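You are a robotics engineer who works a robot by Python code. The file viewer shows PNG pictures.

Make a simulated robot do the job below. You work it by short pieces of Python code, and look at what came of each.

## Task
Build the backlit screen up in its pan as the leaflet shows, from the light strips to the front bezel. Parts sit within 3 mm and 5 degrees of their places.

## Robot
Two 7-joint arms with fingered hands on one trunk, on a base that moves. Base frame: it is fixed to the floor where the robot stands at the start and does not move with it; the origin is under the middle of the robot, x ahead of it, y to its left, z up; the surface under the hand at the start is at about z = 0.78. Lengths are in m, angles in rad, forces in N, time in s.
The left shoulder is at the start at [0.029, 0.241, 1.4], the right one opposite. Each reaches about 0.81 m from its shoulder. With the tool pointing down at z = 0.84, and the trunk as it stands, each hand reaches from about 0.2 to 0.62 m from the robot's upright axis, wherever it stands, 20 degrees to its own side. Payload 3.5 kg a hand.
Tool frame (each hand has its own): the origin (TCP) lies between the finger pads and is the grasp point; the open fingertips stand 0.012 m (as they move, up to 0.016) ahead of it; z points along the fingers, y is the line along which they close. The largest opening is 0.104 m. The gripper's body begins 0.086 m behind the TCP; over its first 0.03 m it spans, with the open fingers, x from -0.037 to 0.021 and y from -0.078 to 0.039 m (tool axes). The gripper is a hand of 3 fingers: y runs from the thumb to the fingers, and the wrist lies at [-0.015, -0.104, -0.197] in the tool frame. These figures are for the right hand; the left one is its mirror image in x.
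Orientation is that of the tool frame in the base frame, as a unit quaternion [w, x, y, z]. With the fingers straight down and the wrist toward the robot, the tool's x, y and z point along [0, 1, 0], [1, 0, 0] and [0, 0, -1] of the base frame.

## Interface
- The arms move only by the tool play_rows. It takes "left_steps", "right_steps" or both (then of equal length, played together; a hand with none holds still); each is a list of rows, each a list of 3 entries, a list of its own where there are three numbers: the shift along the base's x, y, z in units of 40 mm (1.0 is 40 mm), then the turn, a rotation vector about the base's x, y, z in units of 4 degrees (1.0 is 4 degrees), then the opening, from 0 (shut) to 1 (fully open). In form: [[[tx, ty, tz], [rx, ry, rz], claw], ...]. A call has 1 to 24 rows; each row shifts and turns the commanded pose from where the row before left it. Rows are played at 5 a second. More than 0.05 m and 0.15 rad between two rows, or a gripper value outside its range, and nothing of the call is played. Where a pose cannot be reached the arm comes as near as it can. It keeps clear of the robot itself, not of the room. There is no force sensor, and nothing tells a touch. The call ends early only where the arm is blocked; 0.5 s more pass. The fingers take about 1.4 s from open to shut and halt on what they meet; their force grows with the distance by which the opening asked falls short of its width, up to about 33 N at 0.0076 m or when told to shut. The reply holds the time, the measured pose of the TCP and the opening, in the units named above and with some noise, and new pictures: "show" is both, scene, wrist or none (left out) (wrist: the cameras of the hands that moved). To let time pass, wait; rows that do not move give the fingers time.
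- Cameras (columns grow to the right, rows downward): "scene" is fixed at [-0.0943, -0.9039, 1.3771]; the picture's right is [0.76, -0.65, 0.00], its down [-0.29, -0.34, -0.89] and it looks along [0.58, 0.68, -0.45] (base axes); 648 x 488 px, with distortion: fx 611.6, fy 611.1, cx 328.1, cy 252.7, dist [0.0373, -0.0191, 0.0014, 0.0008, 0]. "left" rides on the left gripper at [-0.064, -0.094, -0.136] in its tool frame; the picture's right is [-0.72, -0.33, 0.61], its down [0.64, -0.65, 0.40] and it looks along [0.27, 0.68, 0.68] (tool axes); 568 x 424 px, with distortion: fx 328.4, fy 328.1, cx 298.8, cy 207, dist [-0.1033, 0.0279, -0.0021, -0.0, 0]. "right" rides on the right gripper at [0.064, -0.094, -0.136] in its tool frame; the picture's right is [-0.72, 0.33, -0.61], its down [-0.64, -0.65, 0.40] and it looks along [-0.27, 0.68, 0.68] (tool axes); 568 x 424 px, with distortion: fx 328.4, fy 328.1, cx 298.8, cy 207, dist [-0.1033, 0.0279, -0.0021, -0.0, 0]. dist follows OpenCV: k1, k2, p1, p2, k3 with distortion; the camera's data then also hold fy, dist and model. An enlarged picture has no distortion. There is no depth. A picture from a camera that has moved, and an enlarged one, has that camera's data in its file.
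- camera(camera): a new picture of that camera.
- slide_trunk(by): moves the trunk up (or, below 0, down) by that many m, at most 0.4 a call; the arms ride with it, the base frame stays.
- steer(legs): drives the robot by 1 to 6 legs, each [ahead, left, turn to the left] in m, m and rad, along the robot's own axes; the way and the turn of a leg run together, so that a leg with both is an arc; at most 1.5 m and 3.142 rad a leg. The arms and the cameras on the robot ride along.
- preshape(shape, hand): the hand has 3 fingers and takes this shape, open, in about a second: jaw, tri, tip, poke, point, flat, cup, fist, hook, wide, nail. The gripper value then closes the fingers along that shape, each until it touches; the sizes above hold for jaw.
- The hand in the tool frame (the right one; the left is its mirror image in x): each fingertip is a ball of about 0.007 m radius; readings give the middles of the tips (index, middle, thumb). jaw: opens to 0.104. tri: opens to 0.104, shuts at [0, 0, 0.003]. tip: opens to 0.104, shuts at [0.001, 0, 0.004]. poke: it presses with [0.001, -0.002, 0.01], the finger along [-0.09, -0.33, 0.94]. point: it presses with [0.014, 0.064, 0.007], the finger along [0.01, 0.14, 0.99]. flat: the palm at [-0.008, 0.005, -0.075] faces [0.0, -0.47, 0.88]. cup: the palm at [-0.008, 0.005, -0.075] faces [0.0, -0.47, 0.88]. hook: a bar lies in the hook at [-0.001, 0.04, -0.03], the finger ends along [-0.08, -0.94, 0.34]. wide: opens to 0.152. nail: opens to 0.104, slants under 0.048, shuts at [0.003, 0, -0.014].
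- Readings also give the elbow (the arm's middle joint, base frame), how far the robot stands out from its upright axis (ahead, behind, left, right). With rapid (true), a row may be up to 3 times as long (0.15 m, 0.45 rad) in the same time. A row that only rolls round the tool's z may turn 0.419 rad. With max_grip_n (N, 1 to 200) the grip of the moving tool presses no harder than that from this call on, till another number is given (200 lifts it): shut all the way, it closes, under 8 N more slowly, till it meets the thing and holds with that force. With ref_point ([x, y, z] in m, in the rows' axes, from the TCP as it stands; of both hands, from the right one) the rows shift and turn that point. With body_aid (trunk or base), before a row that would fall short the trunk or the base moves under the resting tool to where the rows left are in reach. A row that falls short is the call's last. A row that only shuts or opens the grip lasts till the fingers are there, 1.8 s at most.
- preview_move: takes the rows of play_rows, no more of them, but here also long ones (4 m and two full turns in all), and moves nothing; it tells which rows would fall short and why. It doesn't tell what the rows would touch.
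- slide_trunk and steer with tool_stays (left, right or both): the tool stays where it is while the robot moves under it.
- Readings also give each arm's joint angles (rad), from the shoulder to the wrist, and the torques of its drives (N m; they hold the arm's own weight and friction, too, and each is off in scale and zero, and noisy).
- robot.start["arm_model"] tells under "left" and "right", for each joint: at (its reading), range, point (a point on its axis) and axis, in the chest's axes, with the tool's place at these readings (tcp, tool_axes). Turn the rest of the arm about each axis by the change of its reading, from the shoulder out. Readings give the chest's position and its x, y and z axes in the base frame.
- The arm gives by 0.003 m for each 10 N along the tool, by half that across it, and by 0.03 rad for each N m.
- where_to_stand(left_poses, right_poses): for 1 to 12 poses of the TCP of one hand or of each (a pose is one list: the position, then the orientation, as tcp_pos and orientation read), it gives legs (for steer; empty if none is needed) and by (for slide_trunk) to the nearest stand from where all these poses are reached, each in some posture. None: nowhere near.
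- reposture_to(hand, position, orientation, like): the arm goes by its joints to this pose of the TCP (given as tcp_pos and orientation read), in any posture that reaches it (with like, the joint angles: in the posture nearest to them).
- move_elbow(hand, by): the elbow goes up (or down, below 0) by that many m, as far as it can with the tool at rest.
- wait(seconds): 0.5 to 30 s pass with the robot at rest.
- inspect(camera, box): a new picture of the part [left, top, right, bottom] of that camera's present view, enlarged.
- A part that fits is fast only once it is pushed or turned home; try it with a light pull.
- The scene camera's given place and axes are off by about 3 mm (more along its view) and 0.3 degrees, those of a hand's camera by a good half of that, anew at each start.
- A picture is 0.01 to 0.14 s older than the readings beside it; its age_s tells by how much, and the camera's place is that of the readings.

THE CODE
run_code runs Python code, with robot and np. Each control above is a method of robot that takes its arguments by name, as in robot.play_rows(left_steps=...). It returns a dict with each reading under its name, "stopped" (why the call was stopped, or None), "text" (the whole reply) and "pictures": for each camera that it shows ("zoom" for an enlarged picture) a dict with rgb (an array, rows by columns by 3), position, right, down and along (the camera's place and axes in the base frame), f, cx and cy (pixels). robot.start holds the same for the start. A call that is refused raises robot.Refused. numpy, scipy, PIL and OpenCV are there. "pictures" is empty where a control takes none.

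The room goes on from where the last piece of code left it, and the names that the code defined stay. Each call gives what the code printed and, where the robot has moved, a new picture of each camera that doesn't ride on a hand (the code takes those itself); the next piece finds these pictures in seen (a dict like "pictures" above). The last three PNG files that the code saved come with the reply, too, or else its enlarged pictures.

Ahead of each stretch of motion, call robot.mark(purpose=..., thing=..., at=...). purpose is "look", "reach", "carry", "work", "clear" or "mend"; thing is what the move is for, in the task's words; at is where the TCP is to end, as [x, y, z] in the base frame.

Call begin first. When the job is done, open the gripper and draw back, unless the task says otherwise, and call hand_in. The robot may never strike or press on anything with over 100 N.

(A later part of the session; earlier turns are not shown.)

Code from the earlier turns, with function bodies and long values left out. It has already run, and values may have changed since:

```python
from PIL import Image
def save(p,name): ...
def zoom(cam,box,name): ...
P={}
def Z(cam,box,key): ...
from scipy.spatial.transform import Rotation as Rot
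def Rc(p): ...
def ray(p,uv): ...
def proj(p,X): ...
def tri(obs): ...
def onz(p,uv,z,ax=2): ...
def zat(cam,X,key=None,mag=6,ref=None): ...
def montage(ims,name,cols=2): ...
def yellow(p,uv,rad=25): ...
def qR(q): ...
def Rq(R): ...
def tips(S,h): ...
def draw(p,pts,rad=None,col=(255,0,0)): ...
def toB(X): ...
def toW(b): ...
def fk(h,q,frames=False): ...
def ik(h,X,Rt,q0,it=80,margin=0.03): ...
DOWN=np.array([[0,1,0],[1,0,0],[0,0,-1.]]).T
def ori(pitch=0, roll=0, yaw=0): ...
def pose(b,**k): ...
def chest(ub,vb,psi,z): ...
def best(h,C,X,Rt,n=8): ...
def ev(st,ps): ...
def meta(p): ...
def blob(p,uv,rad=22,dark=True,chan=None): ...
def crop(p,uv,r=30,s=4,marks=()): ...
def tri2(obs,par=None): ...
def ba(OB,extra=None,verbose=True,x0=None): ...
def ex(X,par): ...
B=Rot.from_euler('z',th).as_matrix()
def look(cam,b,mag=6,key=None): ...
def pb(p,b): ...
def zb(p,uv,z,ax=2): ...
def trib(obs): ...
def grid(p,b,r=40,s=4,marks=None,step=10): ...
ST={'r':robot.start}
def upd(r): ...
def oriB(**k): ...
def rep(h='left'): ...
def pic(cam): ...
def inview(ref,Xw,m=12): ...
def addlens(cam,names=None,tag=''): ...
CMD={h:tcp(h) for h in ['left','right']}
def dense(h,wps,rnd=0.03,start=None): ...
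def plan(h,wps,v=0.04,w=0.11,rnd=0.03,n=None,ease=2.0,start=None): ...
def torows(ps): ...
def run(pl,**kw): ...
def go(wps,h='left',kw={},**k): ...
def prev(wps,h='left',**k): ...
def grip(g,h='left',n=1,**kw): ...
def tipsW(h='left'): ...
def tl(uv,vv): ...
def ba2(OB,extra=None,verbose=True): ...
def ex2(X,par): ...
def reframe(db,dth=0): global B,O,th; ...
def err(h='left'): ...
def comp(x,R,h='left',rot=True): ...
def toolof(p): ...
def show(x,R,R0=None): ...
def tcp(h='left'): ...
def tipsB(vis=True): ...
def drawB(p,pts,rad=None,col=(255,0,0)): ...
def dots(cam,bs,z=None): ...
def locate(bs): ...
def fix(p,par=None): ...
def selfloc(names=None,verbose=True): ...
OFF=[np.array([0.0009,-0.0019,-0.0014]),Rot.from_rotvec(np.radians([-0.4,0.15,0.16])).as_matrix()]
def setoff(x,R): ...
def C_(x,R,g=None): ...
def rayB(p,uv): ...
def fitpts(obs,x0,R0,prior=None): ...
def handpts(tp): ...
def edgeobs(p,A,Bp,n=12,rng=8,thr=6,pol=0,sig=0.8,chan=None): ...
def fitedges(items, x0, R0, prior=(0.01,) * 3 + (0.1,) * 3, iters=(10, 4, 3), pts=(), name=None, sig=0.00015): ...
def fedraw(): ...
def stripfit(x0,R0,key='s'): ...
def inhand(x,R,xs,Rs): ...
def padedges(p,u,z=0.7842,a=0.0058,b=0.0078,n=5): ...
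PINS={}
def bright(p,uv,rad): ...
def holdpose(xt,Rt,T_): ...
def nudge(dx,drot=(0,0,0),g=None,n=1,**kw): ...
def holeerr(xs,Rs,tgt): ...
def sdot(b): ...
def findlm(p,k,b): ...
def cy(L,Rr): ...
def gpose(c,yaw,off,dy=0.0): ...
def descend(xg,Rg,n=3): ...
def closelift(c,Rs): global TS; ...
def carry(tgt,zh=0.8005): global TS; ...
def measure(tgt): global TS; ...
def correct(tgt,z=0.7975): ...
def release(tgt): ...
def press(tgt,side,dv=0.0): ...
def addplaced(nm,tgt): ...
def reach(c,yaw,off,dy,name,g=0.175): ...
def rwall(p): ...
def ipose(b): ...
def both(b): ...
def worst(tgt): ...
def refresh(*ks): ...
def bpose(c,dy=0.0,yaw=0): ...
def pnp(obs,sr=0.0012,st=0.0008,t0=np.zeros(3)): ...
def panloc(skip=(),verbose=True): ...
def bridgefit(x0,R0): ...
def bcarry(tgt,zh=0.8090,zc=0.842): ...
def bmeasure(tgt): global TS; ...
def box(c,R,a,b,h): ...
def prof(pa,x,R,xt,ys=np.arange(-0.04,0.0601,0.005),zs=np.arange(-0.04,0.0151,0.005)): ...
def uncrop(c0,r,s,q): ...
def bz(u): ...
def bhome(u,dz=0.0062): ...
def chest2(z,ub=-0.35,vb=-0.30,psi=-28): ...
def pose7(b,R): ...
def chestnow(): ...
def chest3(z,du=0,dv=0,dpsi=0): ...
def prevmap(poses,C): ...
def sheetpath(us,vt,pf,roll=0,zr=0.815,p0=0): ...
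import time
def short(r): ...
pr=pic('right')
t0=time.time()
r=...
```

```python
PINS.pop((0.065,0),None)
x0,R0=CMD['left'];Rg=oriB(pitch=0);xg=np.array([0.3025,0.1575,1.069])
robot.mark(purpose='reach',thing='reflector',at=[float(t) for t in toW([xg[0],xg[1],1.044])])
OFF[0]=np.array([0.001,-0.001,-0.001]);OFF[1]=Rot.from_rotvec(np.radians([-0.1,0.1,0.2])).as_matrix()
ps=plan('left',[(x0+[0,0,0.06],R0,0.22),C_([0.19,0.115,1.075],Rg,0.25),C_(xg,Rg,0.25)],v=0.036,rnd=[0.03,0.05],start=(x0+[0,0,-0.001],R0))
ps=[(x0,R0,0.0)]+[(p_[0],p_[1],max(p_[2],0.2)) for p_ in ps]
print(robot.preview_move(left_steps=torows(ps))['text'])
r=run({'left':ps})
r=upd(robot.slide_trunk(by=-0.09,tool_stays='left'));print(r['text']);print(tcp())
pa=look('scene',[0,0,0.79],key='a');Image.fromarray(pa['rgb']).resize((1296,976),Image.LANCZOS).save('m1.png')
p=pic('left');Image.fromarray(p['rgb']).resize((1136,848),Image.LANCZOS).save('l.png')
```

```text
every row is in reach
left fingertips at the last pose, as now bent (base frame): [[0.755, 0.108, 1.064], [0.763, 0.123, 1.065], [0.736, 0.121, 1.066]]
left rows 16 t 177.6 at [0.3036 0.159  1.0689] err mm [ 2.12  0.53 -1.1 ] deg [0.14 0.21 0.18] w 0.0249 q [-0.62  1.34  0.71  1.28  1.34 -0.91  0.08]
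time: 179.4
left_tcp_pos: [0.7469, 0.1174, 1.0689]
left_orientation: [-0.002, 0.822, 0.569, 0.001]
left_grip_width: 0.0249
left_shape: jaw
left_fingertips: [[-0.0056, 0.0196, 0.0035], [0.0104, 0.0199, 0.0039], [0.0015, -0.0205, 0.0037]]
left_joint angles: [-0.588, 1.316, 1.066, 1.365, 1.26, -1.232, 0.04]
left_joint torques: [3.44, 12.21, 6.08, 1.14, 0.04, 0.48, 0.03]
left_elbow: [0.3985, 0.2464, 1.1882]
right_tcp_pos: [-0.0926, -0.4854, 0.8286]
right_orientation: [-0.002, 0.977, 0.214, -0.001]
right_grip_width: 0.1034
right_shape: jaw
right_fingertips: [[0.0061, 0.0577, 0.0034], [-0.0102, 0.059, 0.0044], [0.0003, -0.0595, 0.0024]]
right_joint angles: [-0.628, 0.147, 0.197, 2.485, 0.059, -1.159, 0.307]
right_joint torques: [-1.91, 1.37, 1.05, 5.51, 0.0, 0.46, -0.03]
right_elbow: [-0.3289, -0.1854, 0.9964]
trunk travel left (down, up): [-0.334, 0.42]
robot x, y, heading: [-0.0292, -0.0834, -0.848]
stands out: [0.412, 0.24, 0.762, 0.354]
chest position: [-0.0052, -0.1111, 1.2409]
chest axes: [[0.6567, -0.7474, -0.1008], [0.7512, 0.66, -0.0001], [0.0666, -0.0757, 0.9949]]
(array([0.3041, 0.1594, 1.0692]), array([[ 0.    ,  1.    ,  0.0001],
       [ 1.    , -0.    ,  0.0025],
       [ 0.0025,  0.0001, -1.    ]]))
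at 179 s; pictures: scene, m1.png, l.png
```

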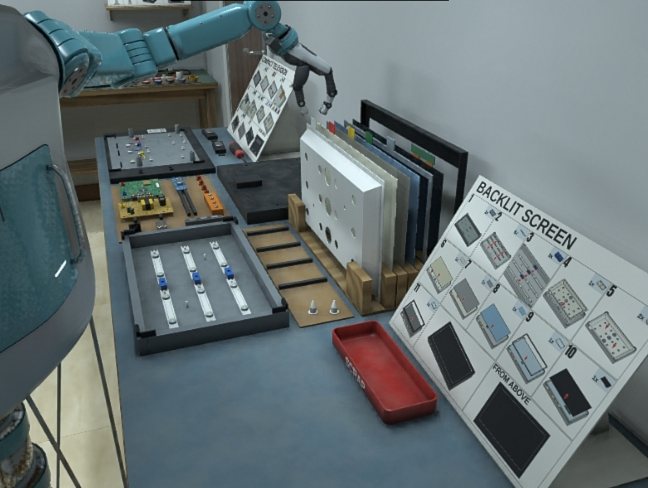

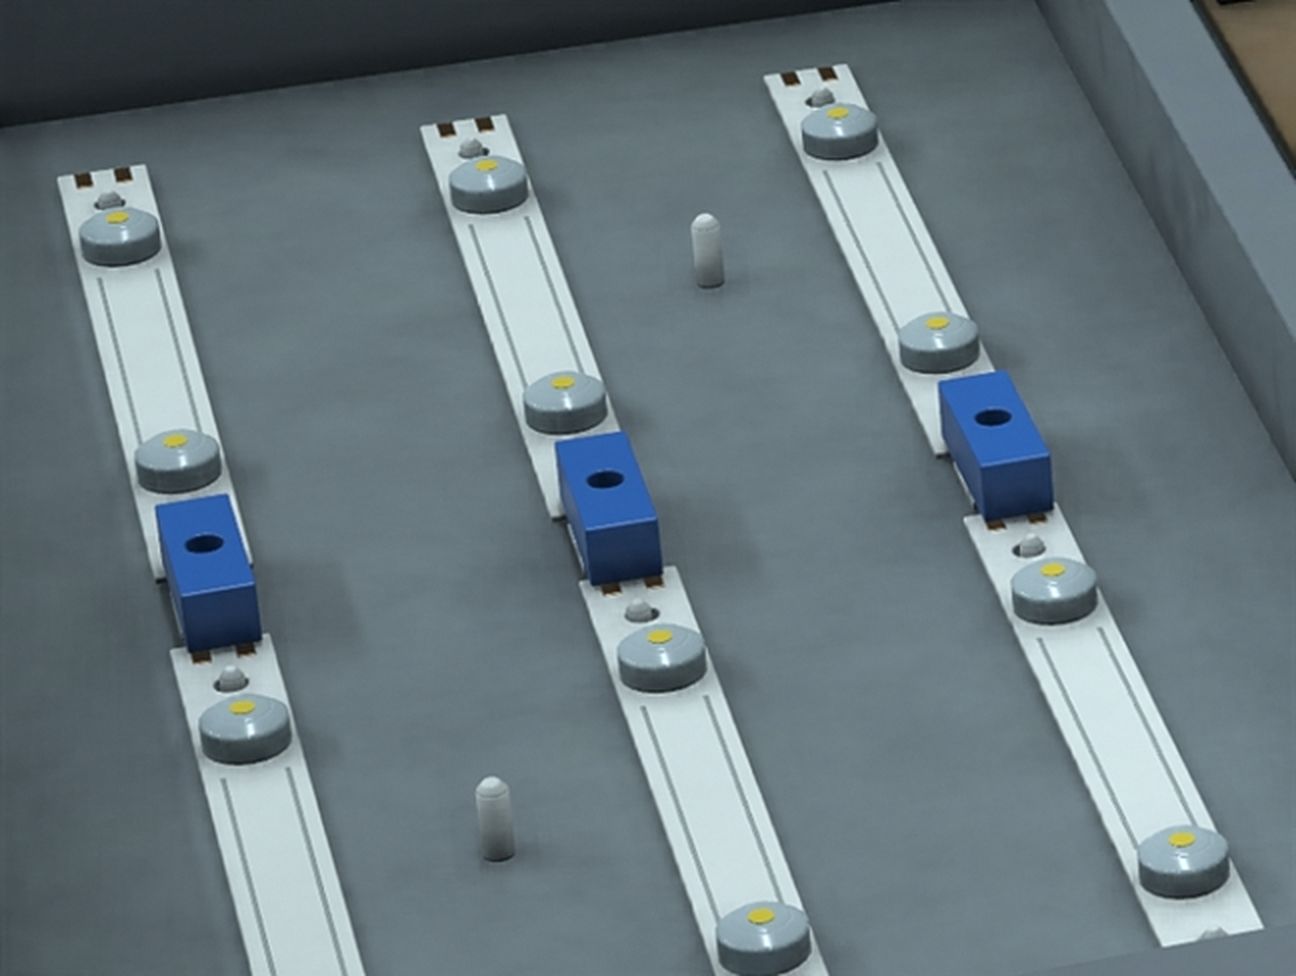

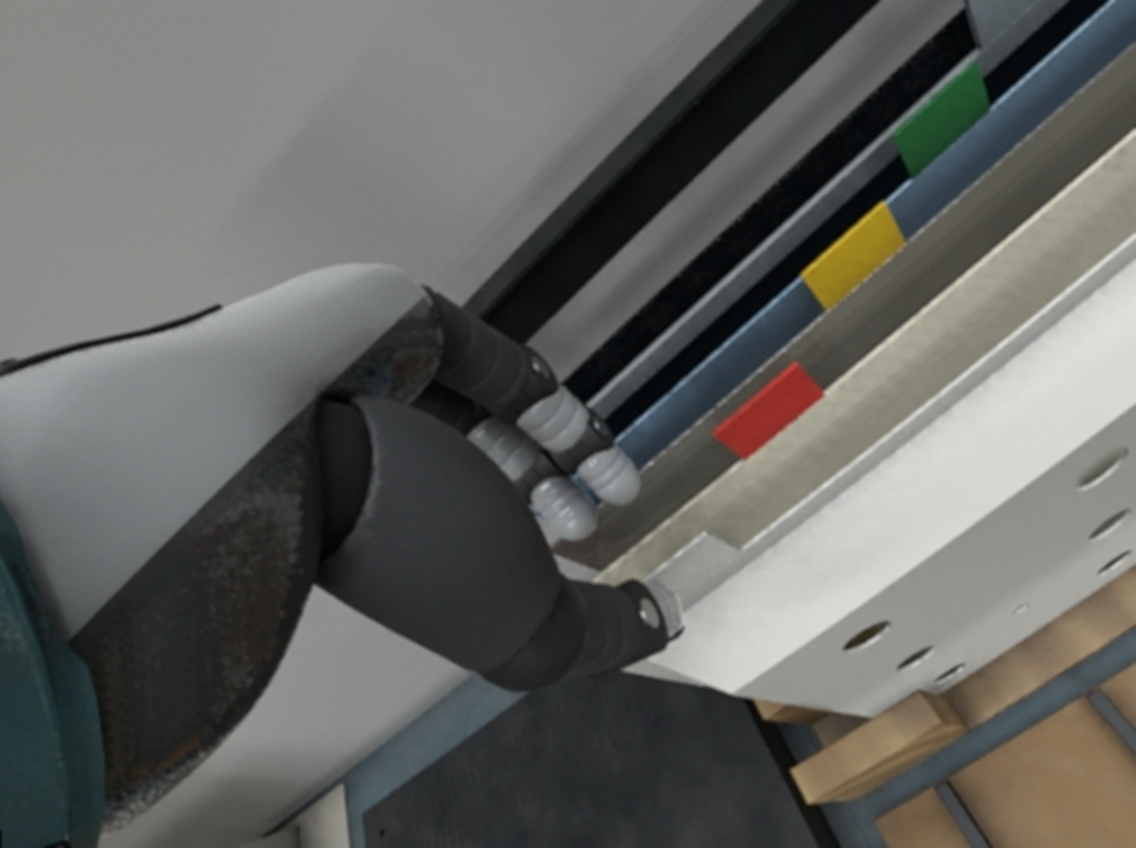

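```python
pa=P['a']
for u in(-0.065,0,0.065):
    a,b=0.006,0.016
    it=[(pa,(-a+.001,-b,0),(a-.001,-b,0),5,0,2),(pa,(-a+.001,b,0),(a-.001,b,0),5,0,2),(pa,(-a,-b+.002,0),(-a,b-.002,0),8,0,2),(pa,(a,-b+.002,0),(a,b-.002,0),8,0,2)]
    xs,Rs=fitedges(it,np.array([u,0,0.7955]),np.eye(3),prior=(0.003,0.003,0.0001,0.001,0.001,0.2),iters=(5,3));print(xs,np.degrees(Rot.from_matrix(Rs).as_rotvec()).round(1))
pl=look('left',[0.302,0.150,1.04],mag=6,key='lw');pl2=look('left',[0.3255,0.108,1.04],mag=6,key='lr');pa=look('scene',[0.31,0.14,1.05],key='ta')
montage([grid(pl,[0.302,0.150,1.04],160,2,step=20),grid(pl2,[0.3255,0.108,1.04],160,2,step=20)],'m1.png')
Image.fromarray(grid(pa,[0.31,0.14,1.055],120,5)).save('m2.png')
```

```text
edges [(0, 5, -0.21), (1, 5, 0.23), (2, 6, 0.12), (3, 5, -0.11)] mad 0.21 sd [0.06 0.29 0.1  1.72 1.   6.34]
[-0.0654 -0.0001  0.7955] [ 0.1 -0.   1.7]
edges [(0, 5, -0.1), (1, 3, 0.34), (2, 6, -0.06), (3, 8, 0.0)] mad 0.1 sd [0.05 0.25 0.1  1.15 1.   6.16]
[-0.0003 -0.0004  0.7955] [ 0.  -0.   0.5]
edges [(0, 5, -0.21), (1, 5, 0.23), (2, 7, -0.09), (3, 8, 0.05)] mad 0.14 sd [0.06 0.29 0.1  1.69 1.   6.4 ]
[ 0.0648 -0.0003  0.7955] [0.1 0.  1.5]
at 179 s; pictures: m1.png, m2.png
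```

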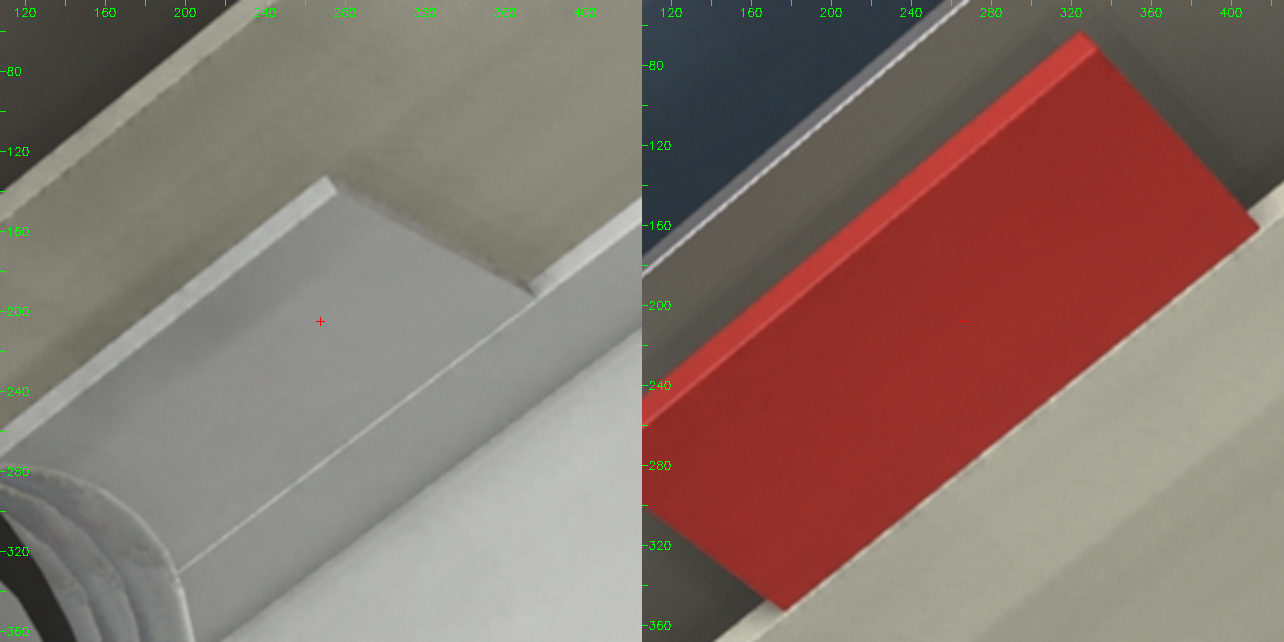

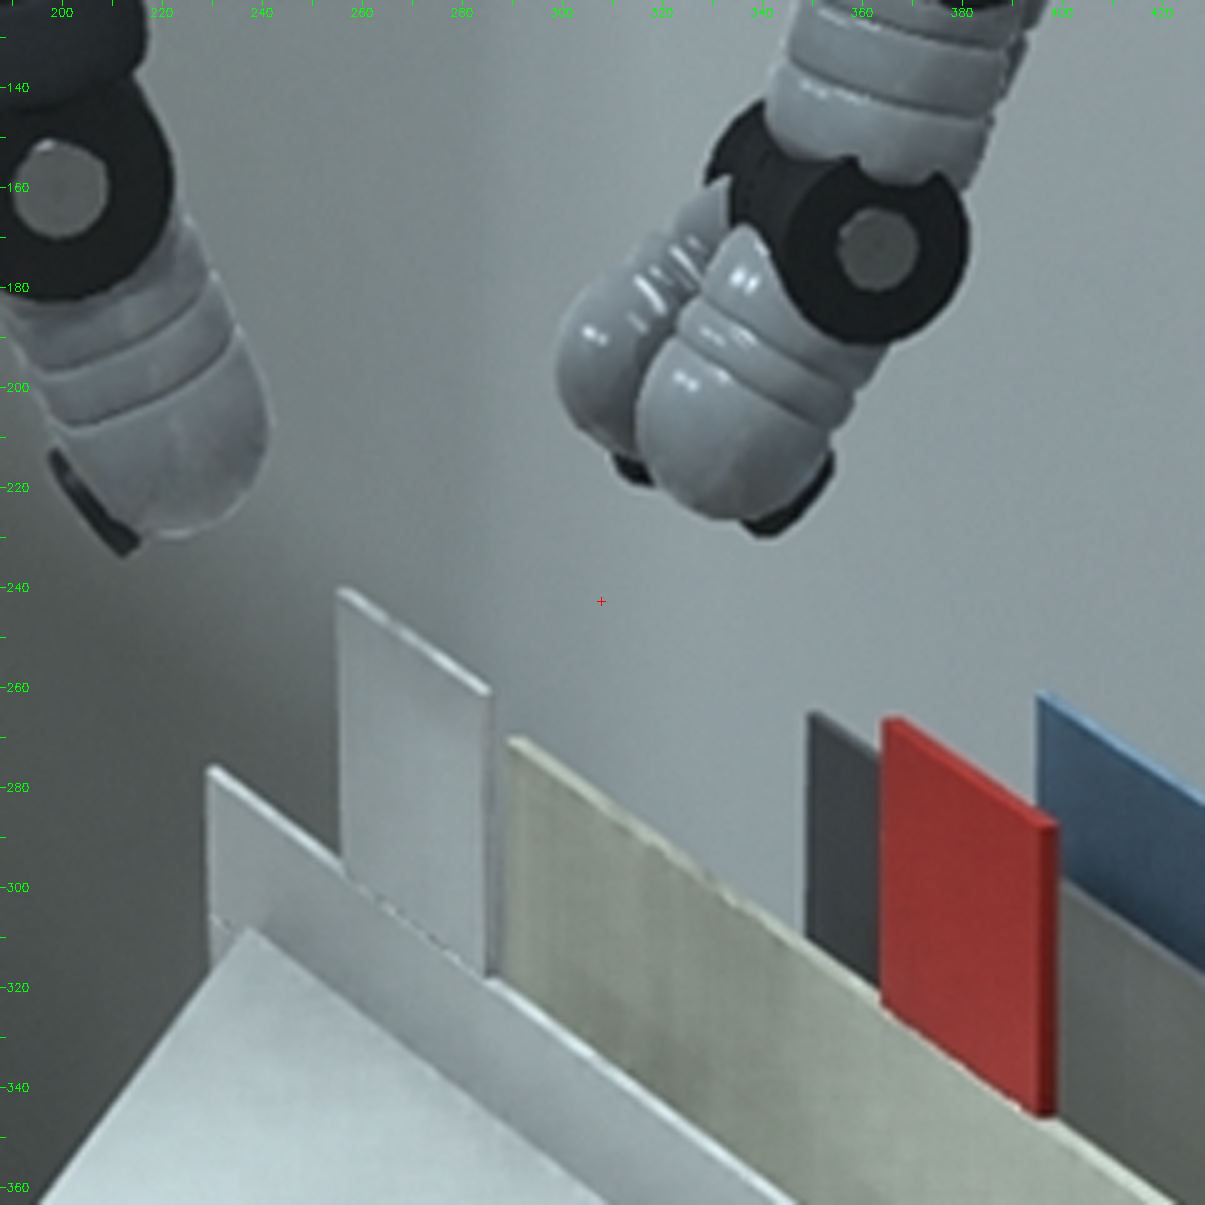

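```python
def tri(obs):
    rs=[rayB(p,np.array(uv,float)) for p,uv in obs];A=np.zeros((3,3));b=np.zeros(3)
    for o,d in rs:M=np.eye(3)-np.outer(d,d);A+=M;b+=M@o
    X_=np.linalg.solve(A,b);return X_,np.array([np.linalg.norm(np.cross(X_-o,d)) for o,d in rs]).max()*2000
for nm,a_,k,b_ in[('w tr',(283.5,262),'lw',(276,141)),('w br',(284.3,319),'lw',(375,192.5)),('r tr',(395.3,289),'lr',(333,72)),('r br',(395,346),'lr',(414,161.5)),('r bl',(363.6,323.5),'lr',(177,352))]:
    print(nm,tri([('ta',a_),(k,b_)]))
pa=look('scene',[0.30,-0.208,0.80],key='bb');pc=look('scene',[0.30,-0.208,1.02],key='tt')
montage([grid(pa,[0.30,-0.208,0.795],80,4),grid(pc,[0.30,-0.205,1.02],80,4)],'m1.png')
```

```text
w tr (array([0.3021, 0.1434, 1.0481]), np.float64(0.4997830650101239))
w br (array([0.3023, 0.1433, 1.0274]), np.float64(0.6934553852996294))
r tr (array([0.3266, 0.0943, 1.0483]), np.float64(0.8006064285527106))
r br (array([0.3265, 0.0942, 1.0279]), np.float64(0.5326870551584708))
r bl (array([0.3265, 0.126 , 1.0279]), np.float64(0.6053064682097253))
at 179 s; pictures: m1.png
```

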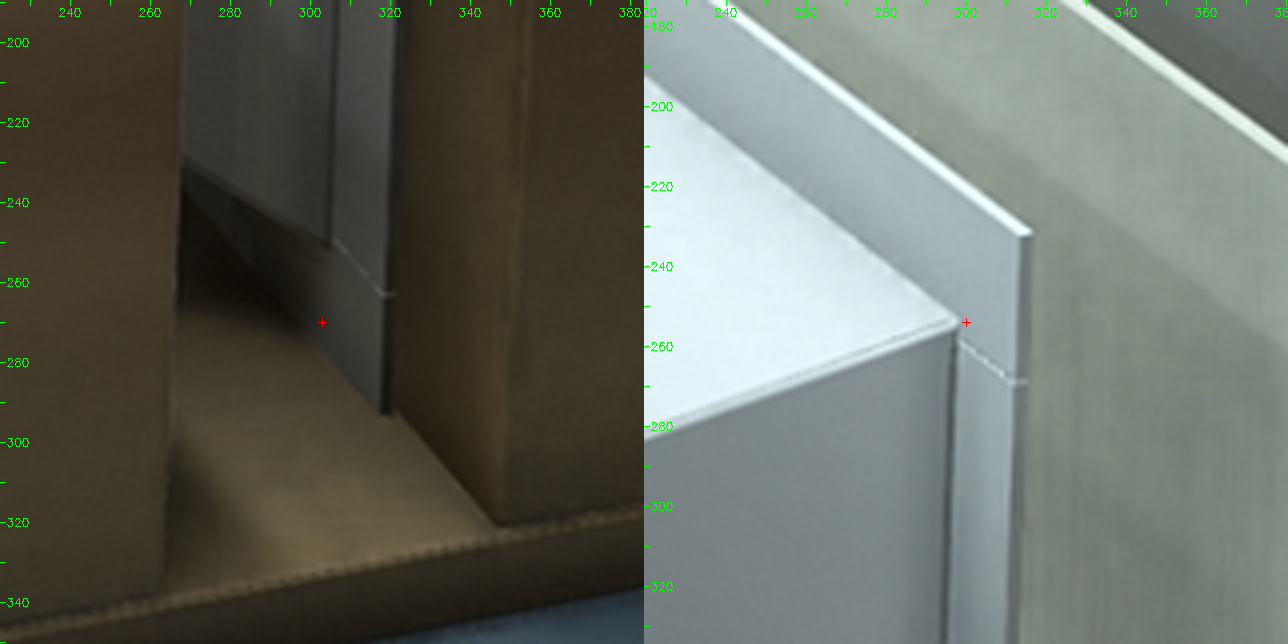

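```python
print(zb('bb',(317.5,293.5),0.3022,ax=0),zb('tt',(312.8,233),0.3022,ax=0),zb('bb',(305,251),0.3022,ax=0),zb('tt',(298,256),0.3022,ax=0))
x,R=tcp();x=0.5*(x+toB(ST['r']['left_tcp_pos']));setoff(x,R)
xg=np.array([0.3031,0.1570,1.0428])
r=go([C_(xg+[0,0,0.012],oriB(),0.17),C_(xg,oriB(),0.15)],n=4,ease=1.5,rnd=0.004)
pa=look('scene',[0.305,0.15,1.045],key='a');pl=look('left',[0.302,0.155,1.04],mag=4,key='b')
montage([crop(pa,pb(pa,[0.303,0.157,1.042]),80,4),pl['rgb']],'m1.png');print(toB(r['left_tcp_pos']))
```

```text
[ 0.3022 -0.2142  0.7897] [ 0.3022 -0.2079  1.027 ] [ 0.3022 -0.204   0.7993] [ 0.3022 -0.199   1.0171]
left rows 4 t 180.7 at [0.3037 0.1571 1.0416] err mm [ 2.54  0.98 -2.2 ] deg [0.51 0.13 0.17] w 0.016 q [-0.59  1.29  1.    1.38  1.26 -1.16  0.06]
[0.3028 0.1571 1.0413]
at 181 s; pictures: scene, m1.png
```

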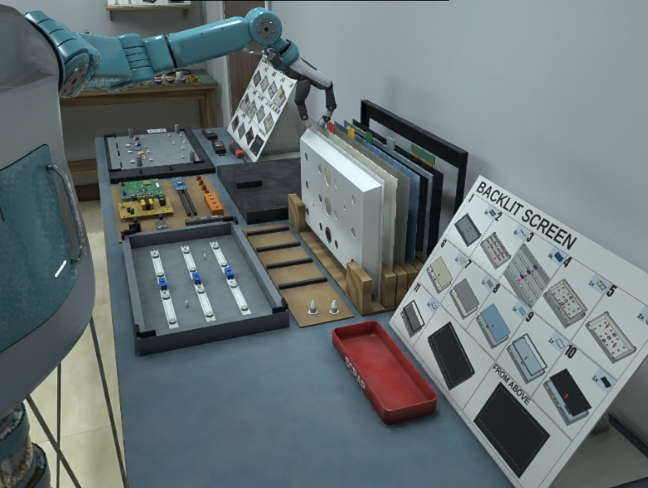

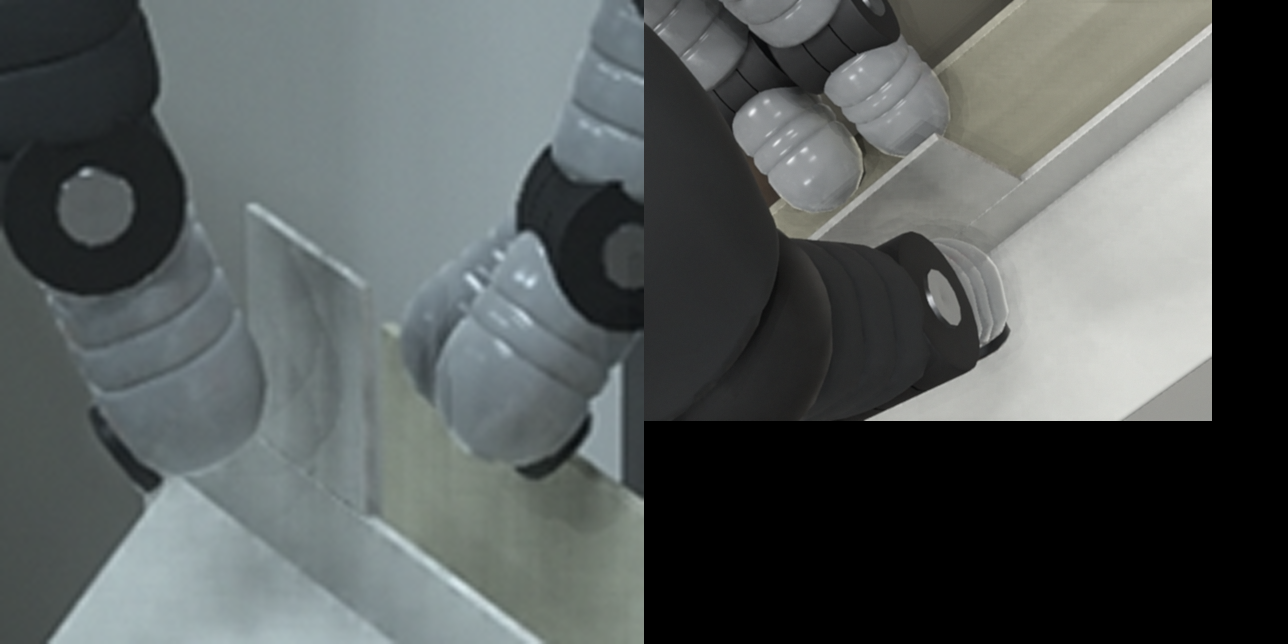

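```python
x0,R0=CMD['left']
r=run({'left':[(x0,R0,0.15),(x0+[0,0,0.0016],R0,0.10),(x0+[0,0,0.0016],R0,0.0)]},max_grip_n=200)
print(r['left_fingertips'],r['left_joint torques'],toB(r['left_tcp_pos']));TQ0=np.array(r['left_joint torques'])
pa=look('scene',[0.305,0.15,1.045],key='a');pl=look('left',[0.302,0.155,1.04],mag=4,key='b')
montage([crop(pa,pb(pa,[0.303,0.157,1.042]),80,4),pl['rgb']],'m1.png')
```

```text
left rows 2 t 182.0 at [0.3029 0.156  1.043 ] err mm [ 1.65 -0.1  -2.38] deg [0.35 0.25 0.2 ] w 0.0 q [-0.59  1.29  1.    1.38  1.26 -1.16  0.06]
[[-0.0062, 0.0042, 0.0041], [0.011, 0.0046, 0.0021], [0.0005, -0.0057, 0.0031]] [2.91, 11.15, 5.79, 1.35, -0.05, 0.63, 0.1] [0.3031 0.1558 1.0435]
at 182 s; pictures: scene, m1.png
```

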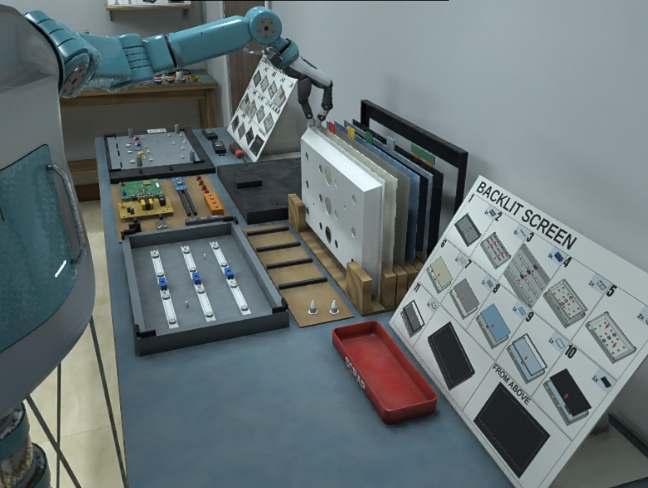

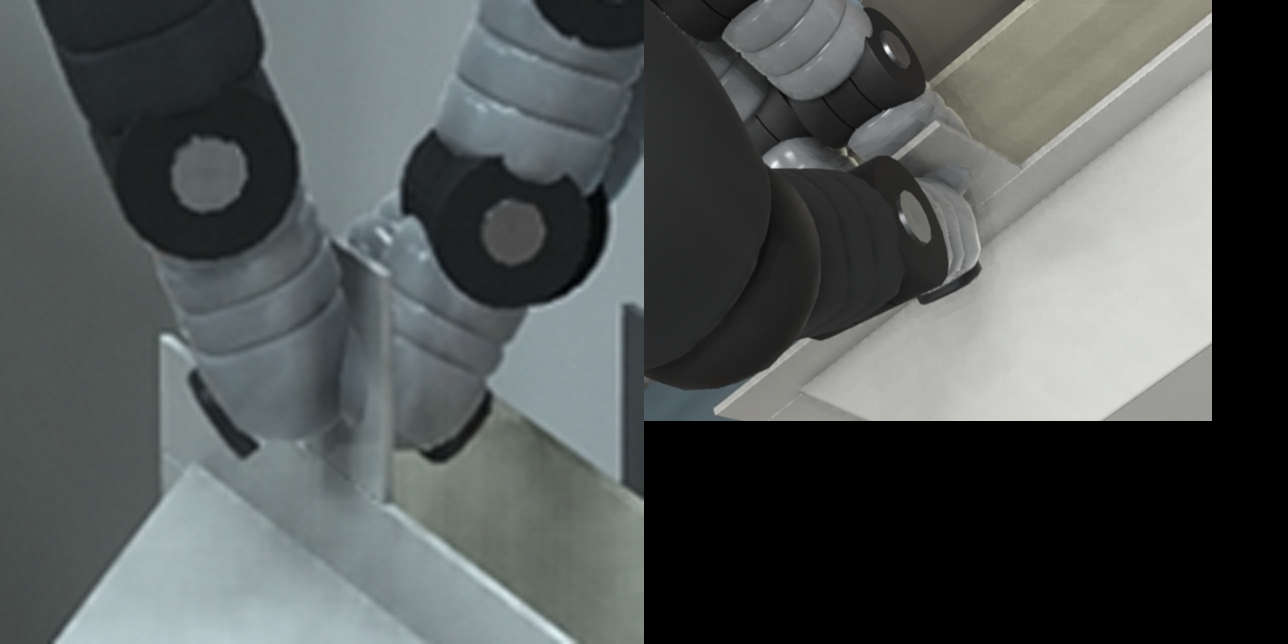

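```python
robot.mark(purpose='carry',thing='reflector',at=[float(t) for t in toW([-0.135,0.157,0.816])])
x0,R0=CMD['left']
r=go([(x0+[0,0,0.02],R0)],n=3,ease=1.5)
print(r['left_fingertips'],np.array(r['left_joint torques'])-TQ0,toB(r['left_tcp_pos']))
pa=look('scene',[0.305,0.15,1.065],key='a');pc=look('scene',[0.30,-0.208,1.03],key='tt');pd=look('scene',[0.30,-0.208,0.80],key='bb')
montage([grid(pa,[0.303,0.157,1.062],80,3),grid(pc,[0.3022,-0.2079,1.047],80,3),grid(pd,[0.3055,-0.2085,0.807],80,3)],'m1.png',cols=3)
```

```text
left rows 3 t 183.0 at [0.3042 0.1559 1.0632] err mm [ 3.01 -0.19 -2.18] deg [-0.06  0.21  0.2 ] w 0.0 q [-0.57  1.31  1.04  1.37  1.26 -1.22  0.05]
[[-0.0062, 0.0042, 0.0041], [0.0141, 0.0036, 0.0034], [0.0004, -0.0058, 0.0011]] [ 1.2   1.2   0.12 -0.42  0.15 -0.21 -0.02] [0.3037 0.1573 1.0623]
at 183 s; pictures: scene, m1.png
```

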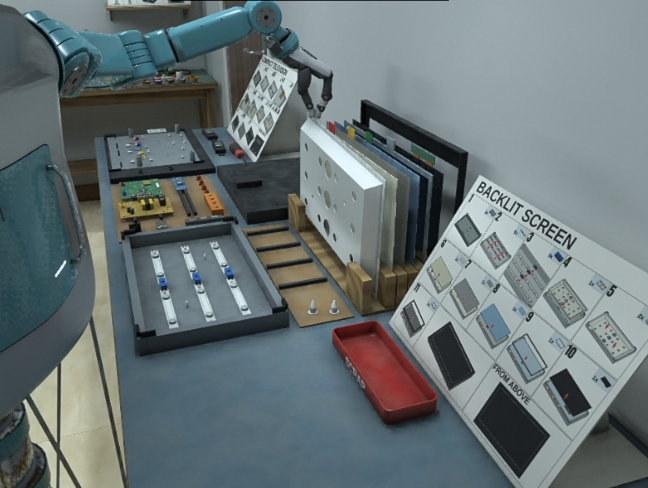

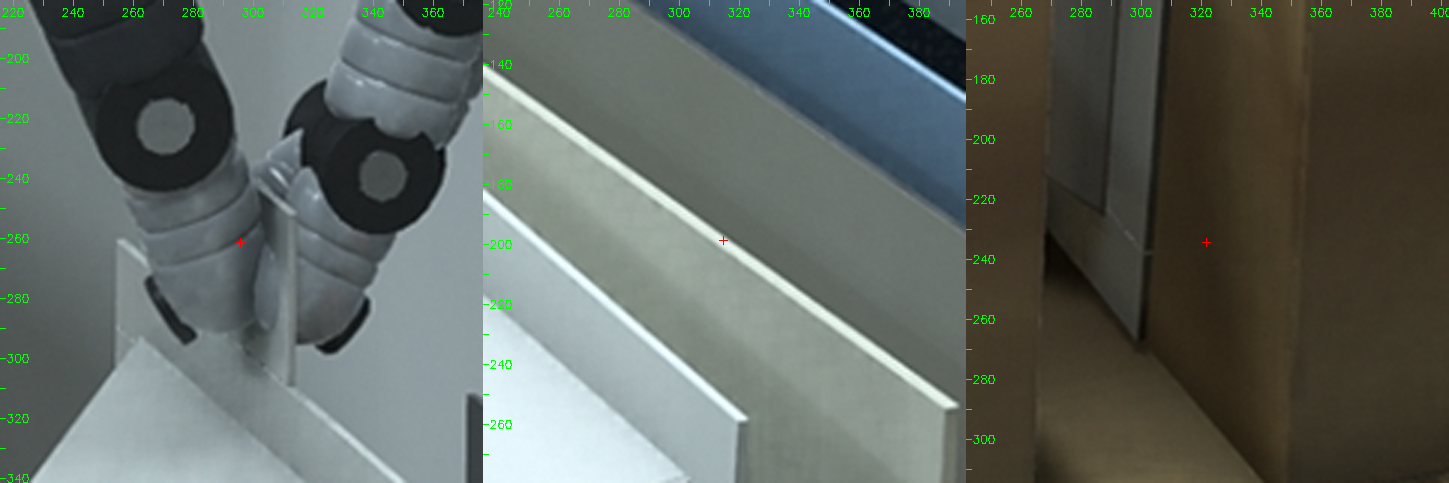

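```python
T=[];F=[]
for i in range(3):
    r=upd(robot.wait(seconds=0.5));T.append(r['left_joint torques']);F.append(r['left_fingertips']);print(r['left_fingertips'],r['left_joint torques'])
pl=look('left',[0.302,0.155,1.06],mag=4,key='b');pa=look('scene',[0.305,0.15,1.065],key='a')
montage([grid(pa,[0.303,0.157,1.062],80,4),pl['rgb']],'m1.png')
p=pic('left');Image.fromarray(p['rgb']).resize((1136,848),Image.LANCZOS).save('l.png')
```

```text
[[-0.0062, 0.0042, 0.0041], [0.0141, 0.0036, 0.0034], [0.0004, -0.0058, 0.0011]] [3.55, 11.98, 5.73, 1.28, 0.07, 0.52, 0.14]
[[-0.0062, 0.0042, 0.0041], [0.0141, 0.0036, 0.0034], [0.0004, -0.0058, 0.0011]] [3.57, 11.73, 5.78, 1.24, 0.06, 0.5, 0.11]
[[-0.0062, 0.0042, 0.0041], [0.0141, 0.0036, 0.0034], [0.0004, -0.0058, 0.0011]] [3.65, 11.59, 5.66, 1.25, 0.07, 0.49, 0.13]
at 185 s; pictures: scene, m1.png, l.png
```

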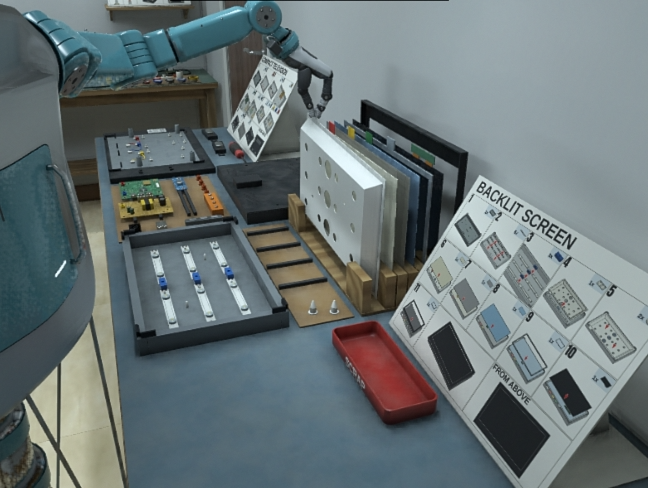

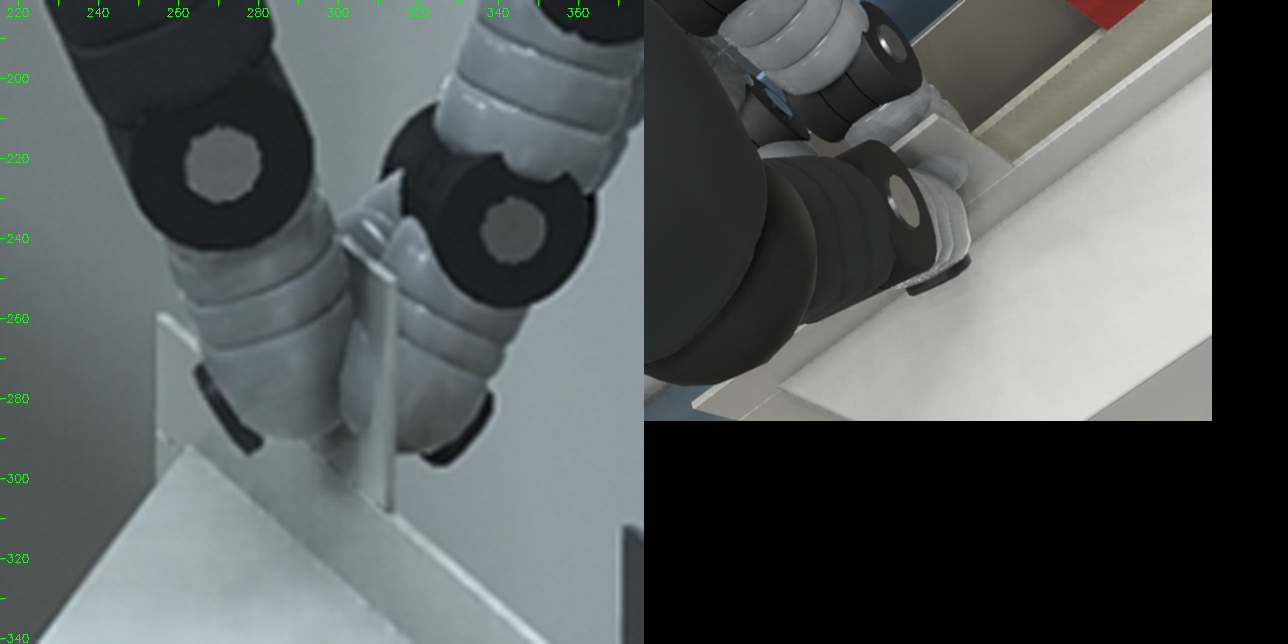

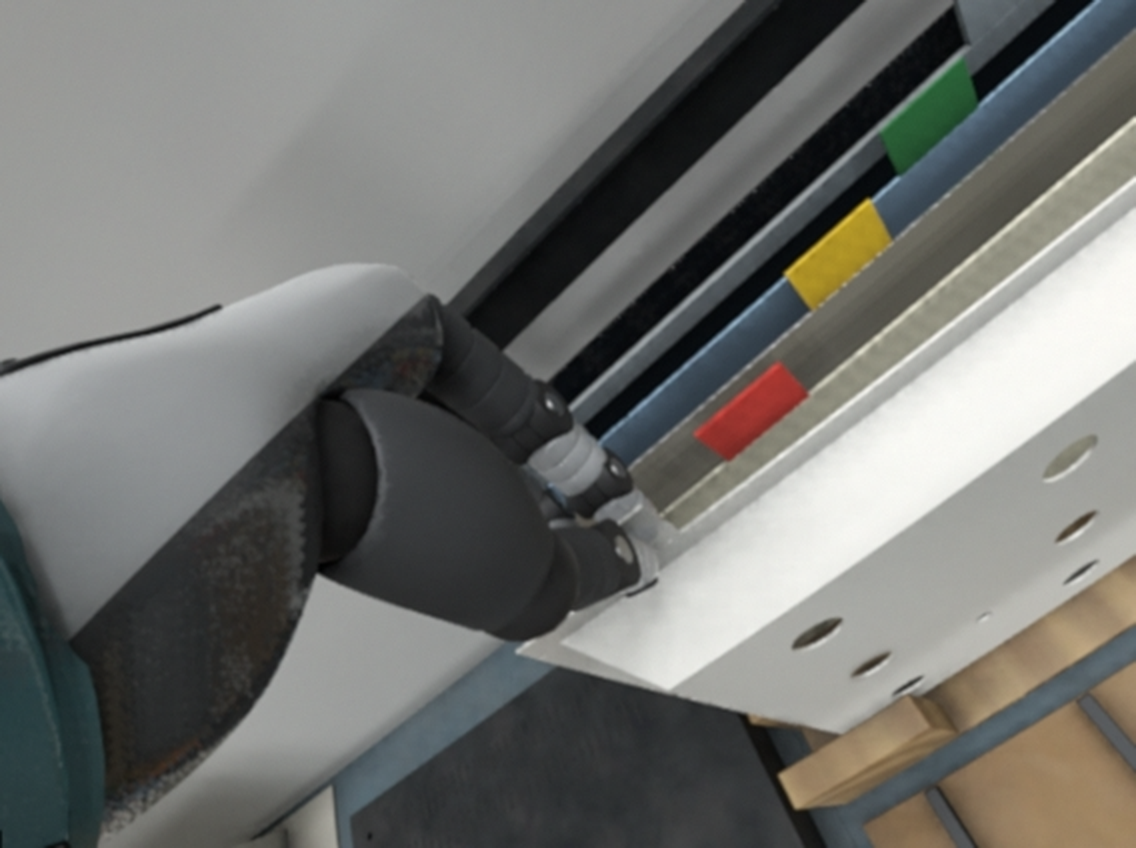

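```python
x0,R0=CMD['left']
r=go([(x0+[0,0,0.006],Rot.from_rotvec(np.radians([-7,0,0])).as_matrix()@R0)],n=4,ease=1.5)
print(r['left_fingertips'],r['left_joint torques'],toB(r['left_tcp_pos']))
pa=look('scene',[0.305,0.15,1.065],key='a');pc=look('scene',[0.30,-0.208,1.04],key='tt');pd=look('scene',[0.30,-0.208,0.81],key='bb')
montage([grid(pa,[0.303,0.157,1.068],80,3),grid(pc,[0.3022,-0.2079,1.047],80,3),grid(pd,[0.3055,-0.2085,0.807],80,3)],'m1.png',cols=3)
```

```text
left rows 4 t 185.8 at [0.3043 0.1561 1.0703] err mm [ 3.07 -0.02 -1.11] deg [-0.06 -0.02  0.2 ] w 0.0 q [-0.53  1.31  1.04  1.28  1.38 -1.23 -0.01]
[[-0.0062, 0.0042, 0.0041], [0.0141, 0.0036, 0.0034], [0.0004, -0.0058, 0.0011]] [3.46, 13.02, 5.41, 1.17, 0.31, 0.61, 0.2] [0.3043 0.1569 1.071 ]
at 186 s; pictures: scene, m1.png
```

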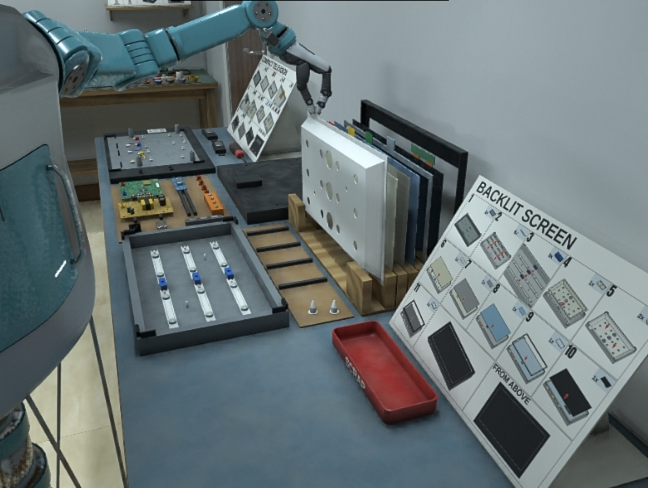

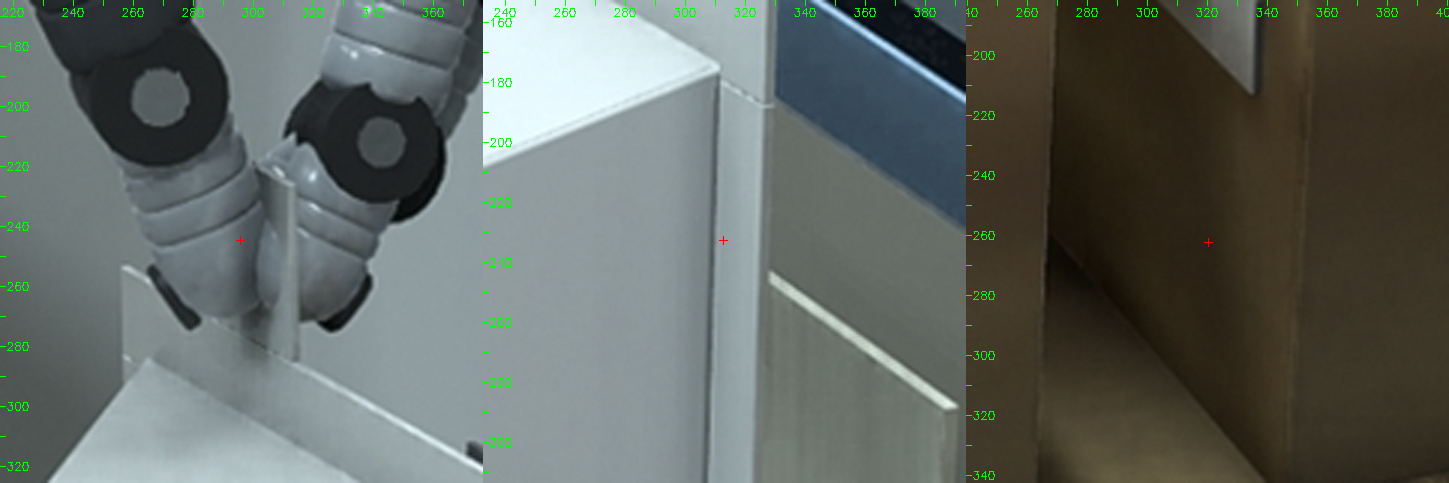

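```python
HA,HBb=0.120,0.208
RACK=np.array([[0,0,1],[0,1,0],[-1,0,0.]])
def rv(R):return np.degrees(Rot.from_matrix(R).as_rotvec()).round(2)
def tcp2():
    x,R=tcp();return 0.5*(x+toB(ST['r']['left_tcp_pos'])),R
def cornerviews(xs,Rs,cam='scene',which=((-1,-1),(1,-1),(-1,1),(1,1)),r=70,s=3,mag=6,ha=None,hb=None):
    ims=[];ref=pic(cam)
    for sa,sb in which:
        c=xs+Rs@[sa*(ha or HA),sb*(hb or HBb),0]
        if not inview(ref,toW(c)):ims.append(np.zeros((10,10,3),np.uint8));continue
        p=look(cam,c,mag=mag,key=(cam,sa,sb));ims.append(grid(p,c,r,s,step=10 if s>=3 else 20))
    return ims
x,R=tcp2()
Rs=Rot.from_rotvec(np.radians([-2.7,0,0])).as_matrix()@RACK
tabc=np.array([-0.1405+0.0085,0.157+0.001,0.0]);xs=x+R@[0,-0.001,0.0035]-Rs@tabc
montage(cornerviews(xs,Rs)+cornerviews(xs,Rs,'left',((-1,1),(1,1)),r=100,s=2,mag=4),'m1.png',cols=3)
```

```text
at 186 s; pictures: m1.png
```

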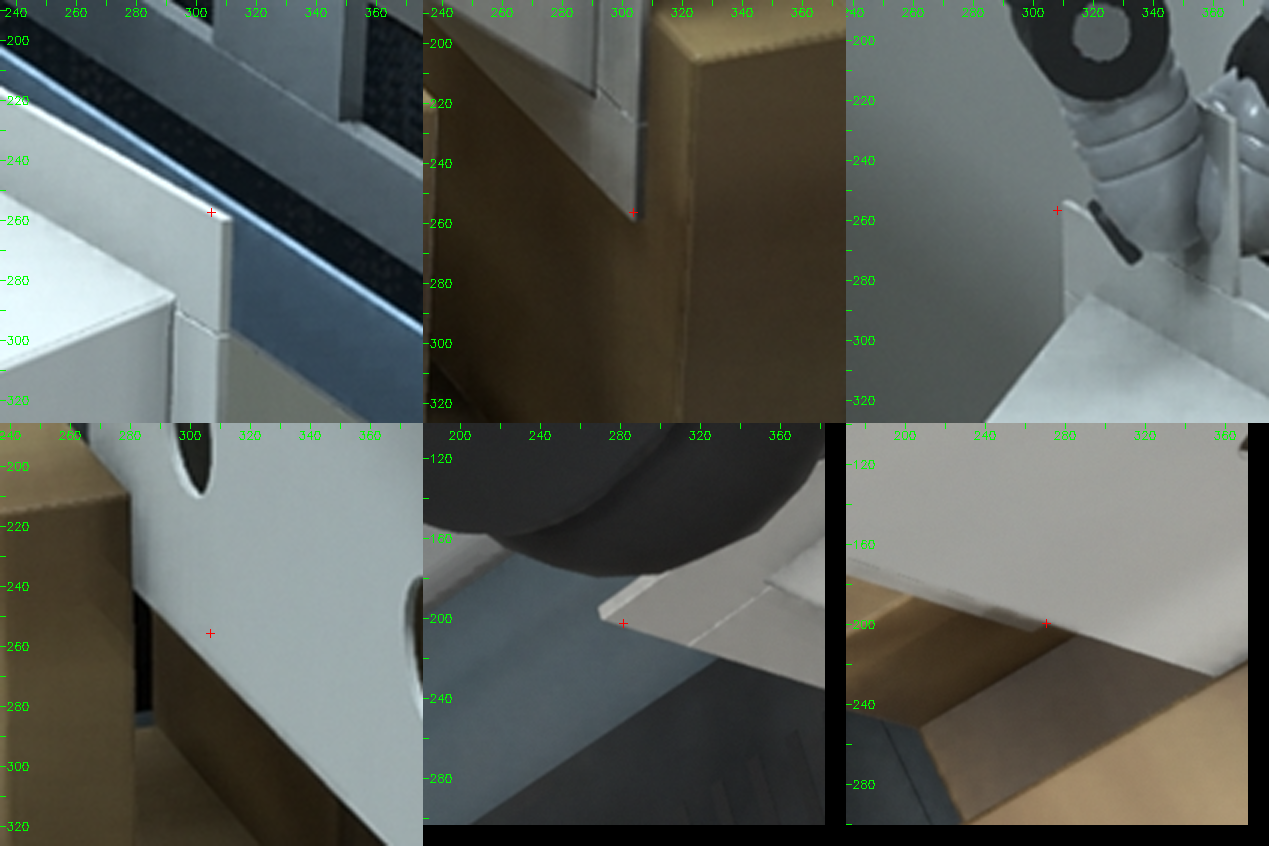

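```python
def cfit(picks,xs,Rs,prior=(0.02,)*3+(0.3,)*3,ha=None,hb=None,extra=()):
    obs=[(P[k],np.array(uv,float),[k[1]*(ha or HA),k[2]*(hb or HBb),0]) for k,uv in picks.items()]+list(extra)
    xs,Rs=fitpts(obs,xs,Rs,prior=list(prior));return xs,Rs
def angles(Rs):
    # sheet tilt from vertical about v, then the rest
    al=np.degrees(np.arctan2(Rs[0,0],-Rs[2,0]));E=Rs@(Rot.from_euler('y',90-al,degrees=True).as_matrix()).T
    return round(al,2),rv(E)
def sheetinhand(x,R,xs,Rs):
    T_=((xs-x)@R,R.T@Rs);pc=(x+R@[0,0,0.0035]-xs)@Rs
    print('sheet',xs,angles(Rs),'pinch in sheet mm',(pc*1000).round(1),'turn in hand',rv(DOWN@T_[1]@RACK.T));return T_
xs,Rs=cfit({('scene',-1,-1):(310.5,260),('scene',1,-1):(304.5,259),('scene',-1,1):(310,254),('left',-1,1):(270.5,200)},xs,Rs)
TS=sheetinhand(x,R,xs,Rs)
def sheetR(al):return Rot.from_euler('y',90-al,degrees=True).as_matrix()
setoff(x,R)
R1=sheetR(0)@TS[1].T;R2=sheetR(35)@TS[1].T
wps=[C_([x[0]-0.001,x[1],1.10],R1),C_([x[0]-0.002,x[1],1.135],R1),C_([0.20,x[1],1.135],sheetR(8)@TS[1].T),C_([-0.005,0.158,1.08],R2)]
prev(wps,v=0.025,rnd=[0.005,0.015,0.05])
for q in plan('left',wps,v=0.025,rnd=[0.005,0.015,0.05])[::2]:
    xx=q[0]+OFF[0];RR=OFF[1]@q[1];print(xx,[ (xx+RR@(TS[0]+TS[1]@[HA,s*HBb,0])).round(3) for s in(-1,1)])
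```

```text
fit res mm [0.37 0.61 0.05 0.22]
sheet [ 0.3044 -0.0062  0.9423] (np.float64(-0.23), array([-2.38,  0.  ,  0.15])) pinch in sheet mm [-131.5  157.    -0.3] turn in hand [4.73 0.36 0.16]
17 every row is in reach
left fingertips at the last pose, as now bent (base frame): [[0.46, 0.218, 1.079], [0.468, 0.236, 1.079], [0.454, 0.226, 1.075]]
[0.3043 0.1565 1.0706] [array([ 0.305, -0.219,  0.831]), array([0.303, 0.197, 0.814])]
[0.3034 0.1565 1.0955] [array([ 0.304, -0.21 ,  0.843]), array([0.304, 0.206, 0.84 ])]
[0.2866 0.1565 1.135 ] [array([ 0.292, -0.209,  0.88 ]), array([0.292, 0.207, 0.88 ])]
[0.2369 0.1565 1.1348] [array([ 0.26 , -0.209,  0.881]), array([0.26 , 0.207, 0.881])]
[0.1875 0.1567 1.1298] [array([ 0.232, -0.209,  0.879]), array([0.232, 0.207, 0.879])]
[0.1391 0.157  1.1186] [array([ 0.21 , -0.208,  0.874]), array([0.21 , 0.208, 0.874])]
[0.091  0.1573 1.1058] [array([ 0.188, -0.208,  0.87 ]), array([0.188, 0.208, 0.87 ])]
[0.043  0.1577 1.0929] [array([ 0.166, -0.208,  0.869]), array([0.166, 0.208, 0.869])]
[0.001  0.158  1.0816] [array([ 0.145, -0.207,  0.871]), array([0.145, 0.209, 0.871])]
at 186 s; pictures: scene
```

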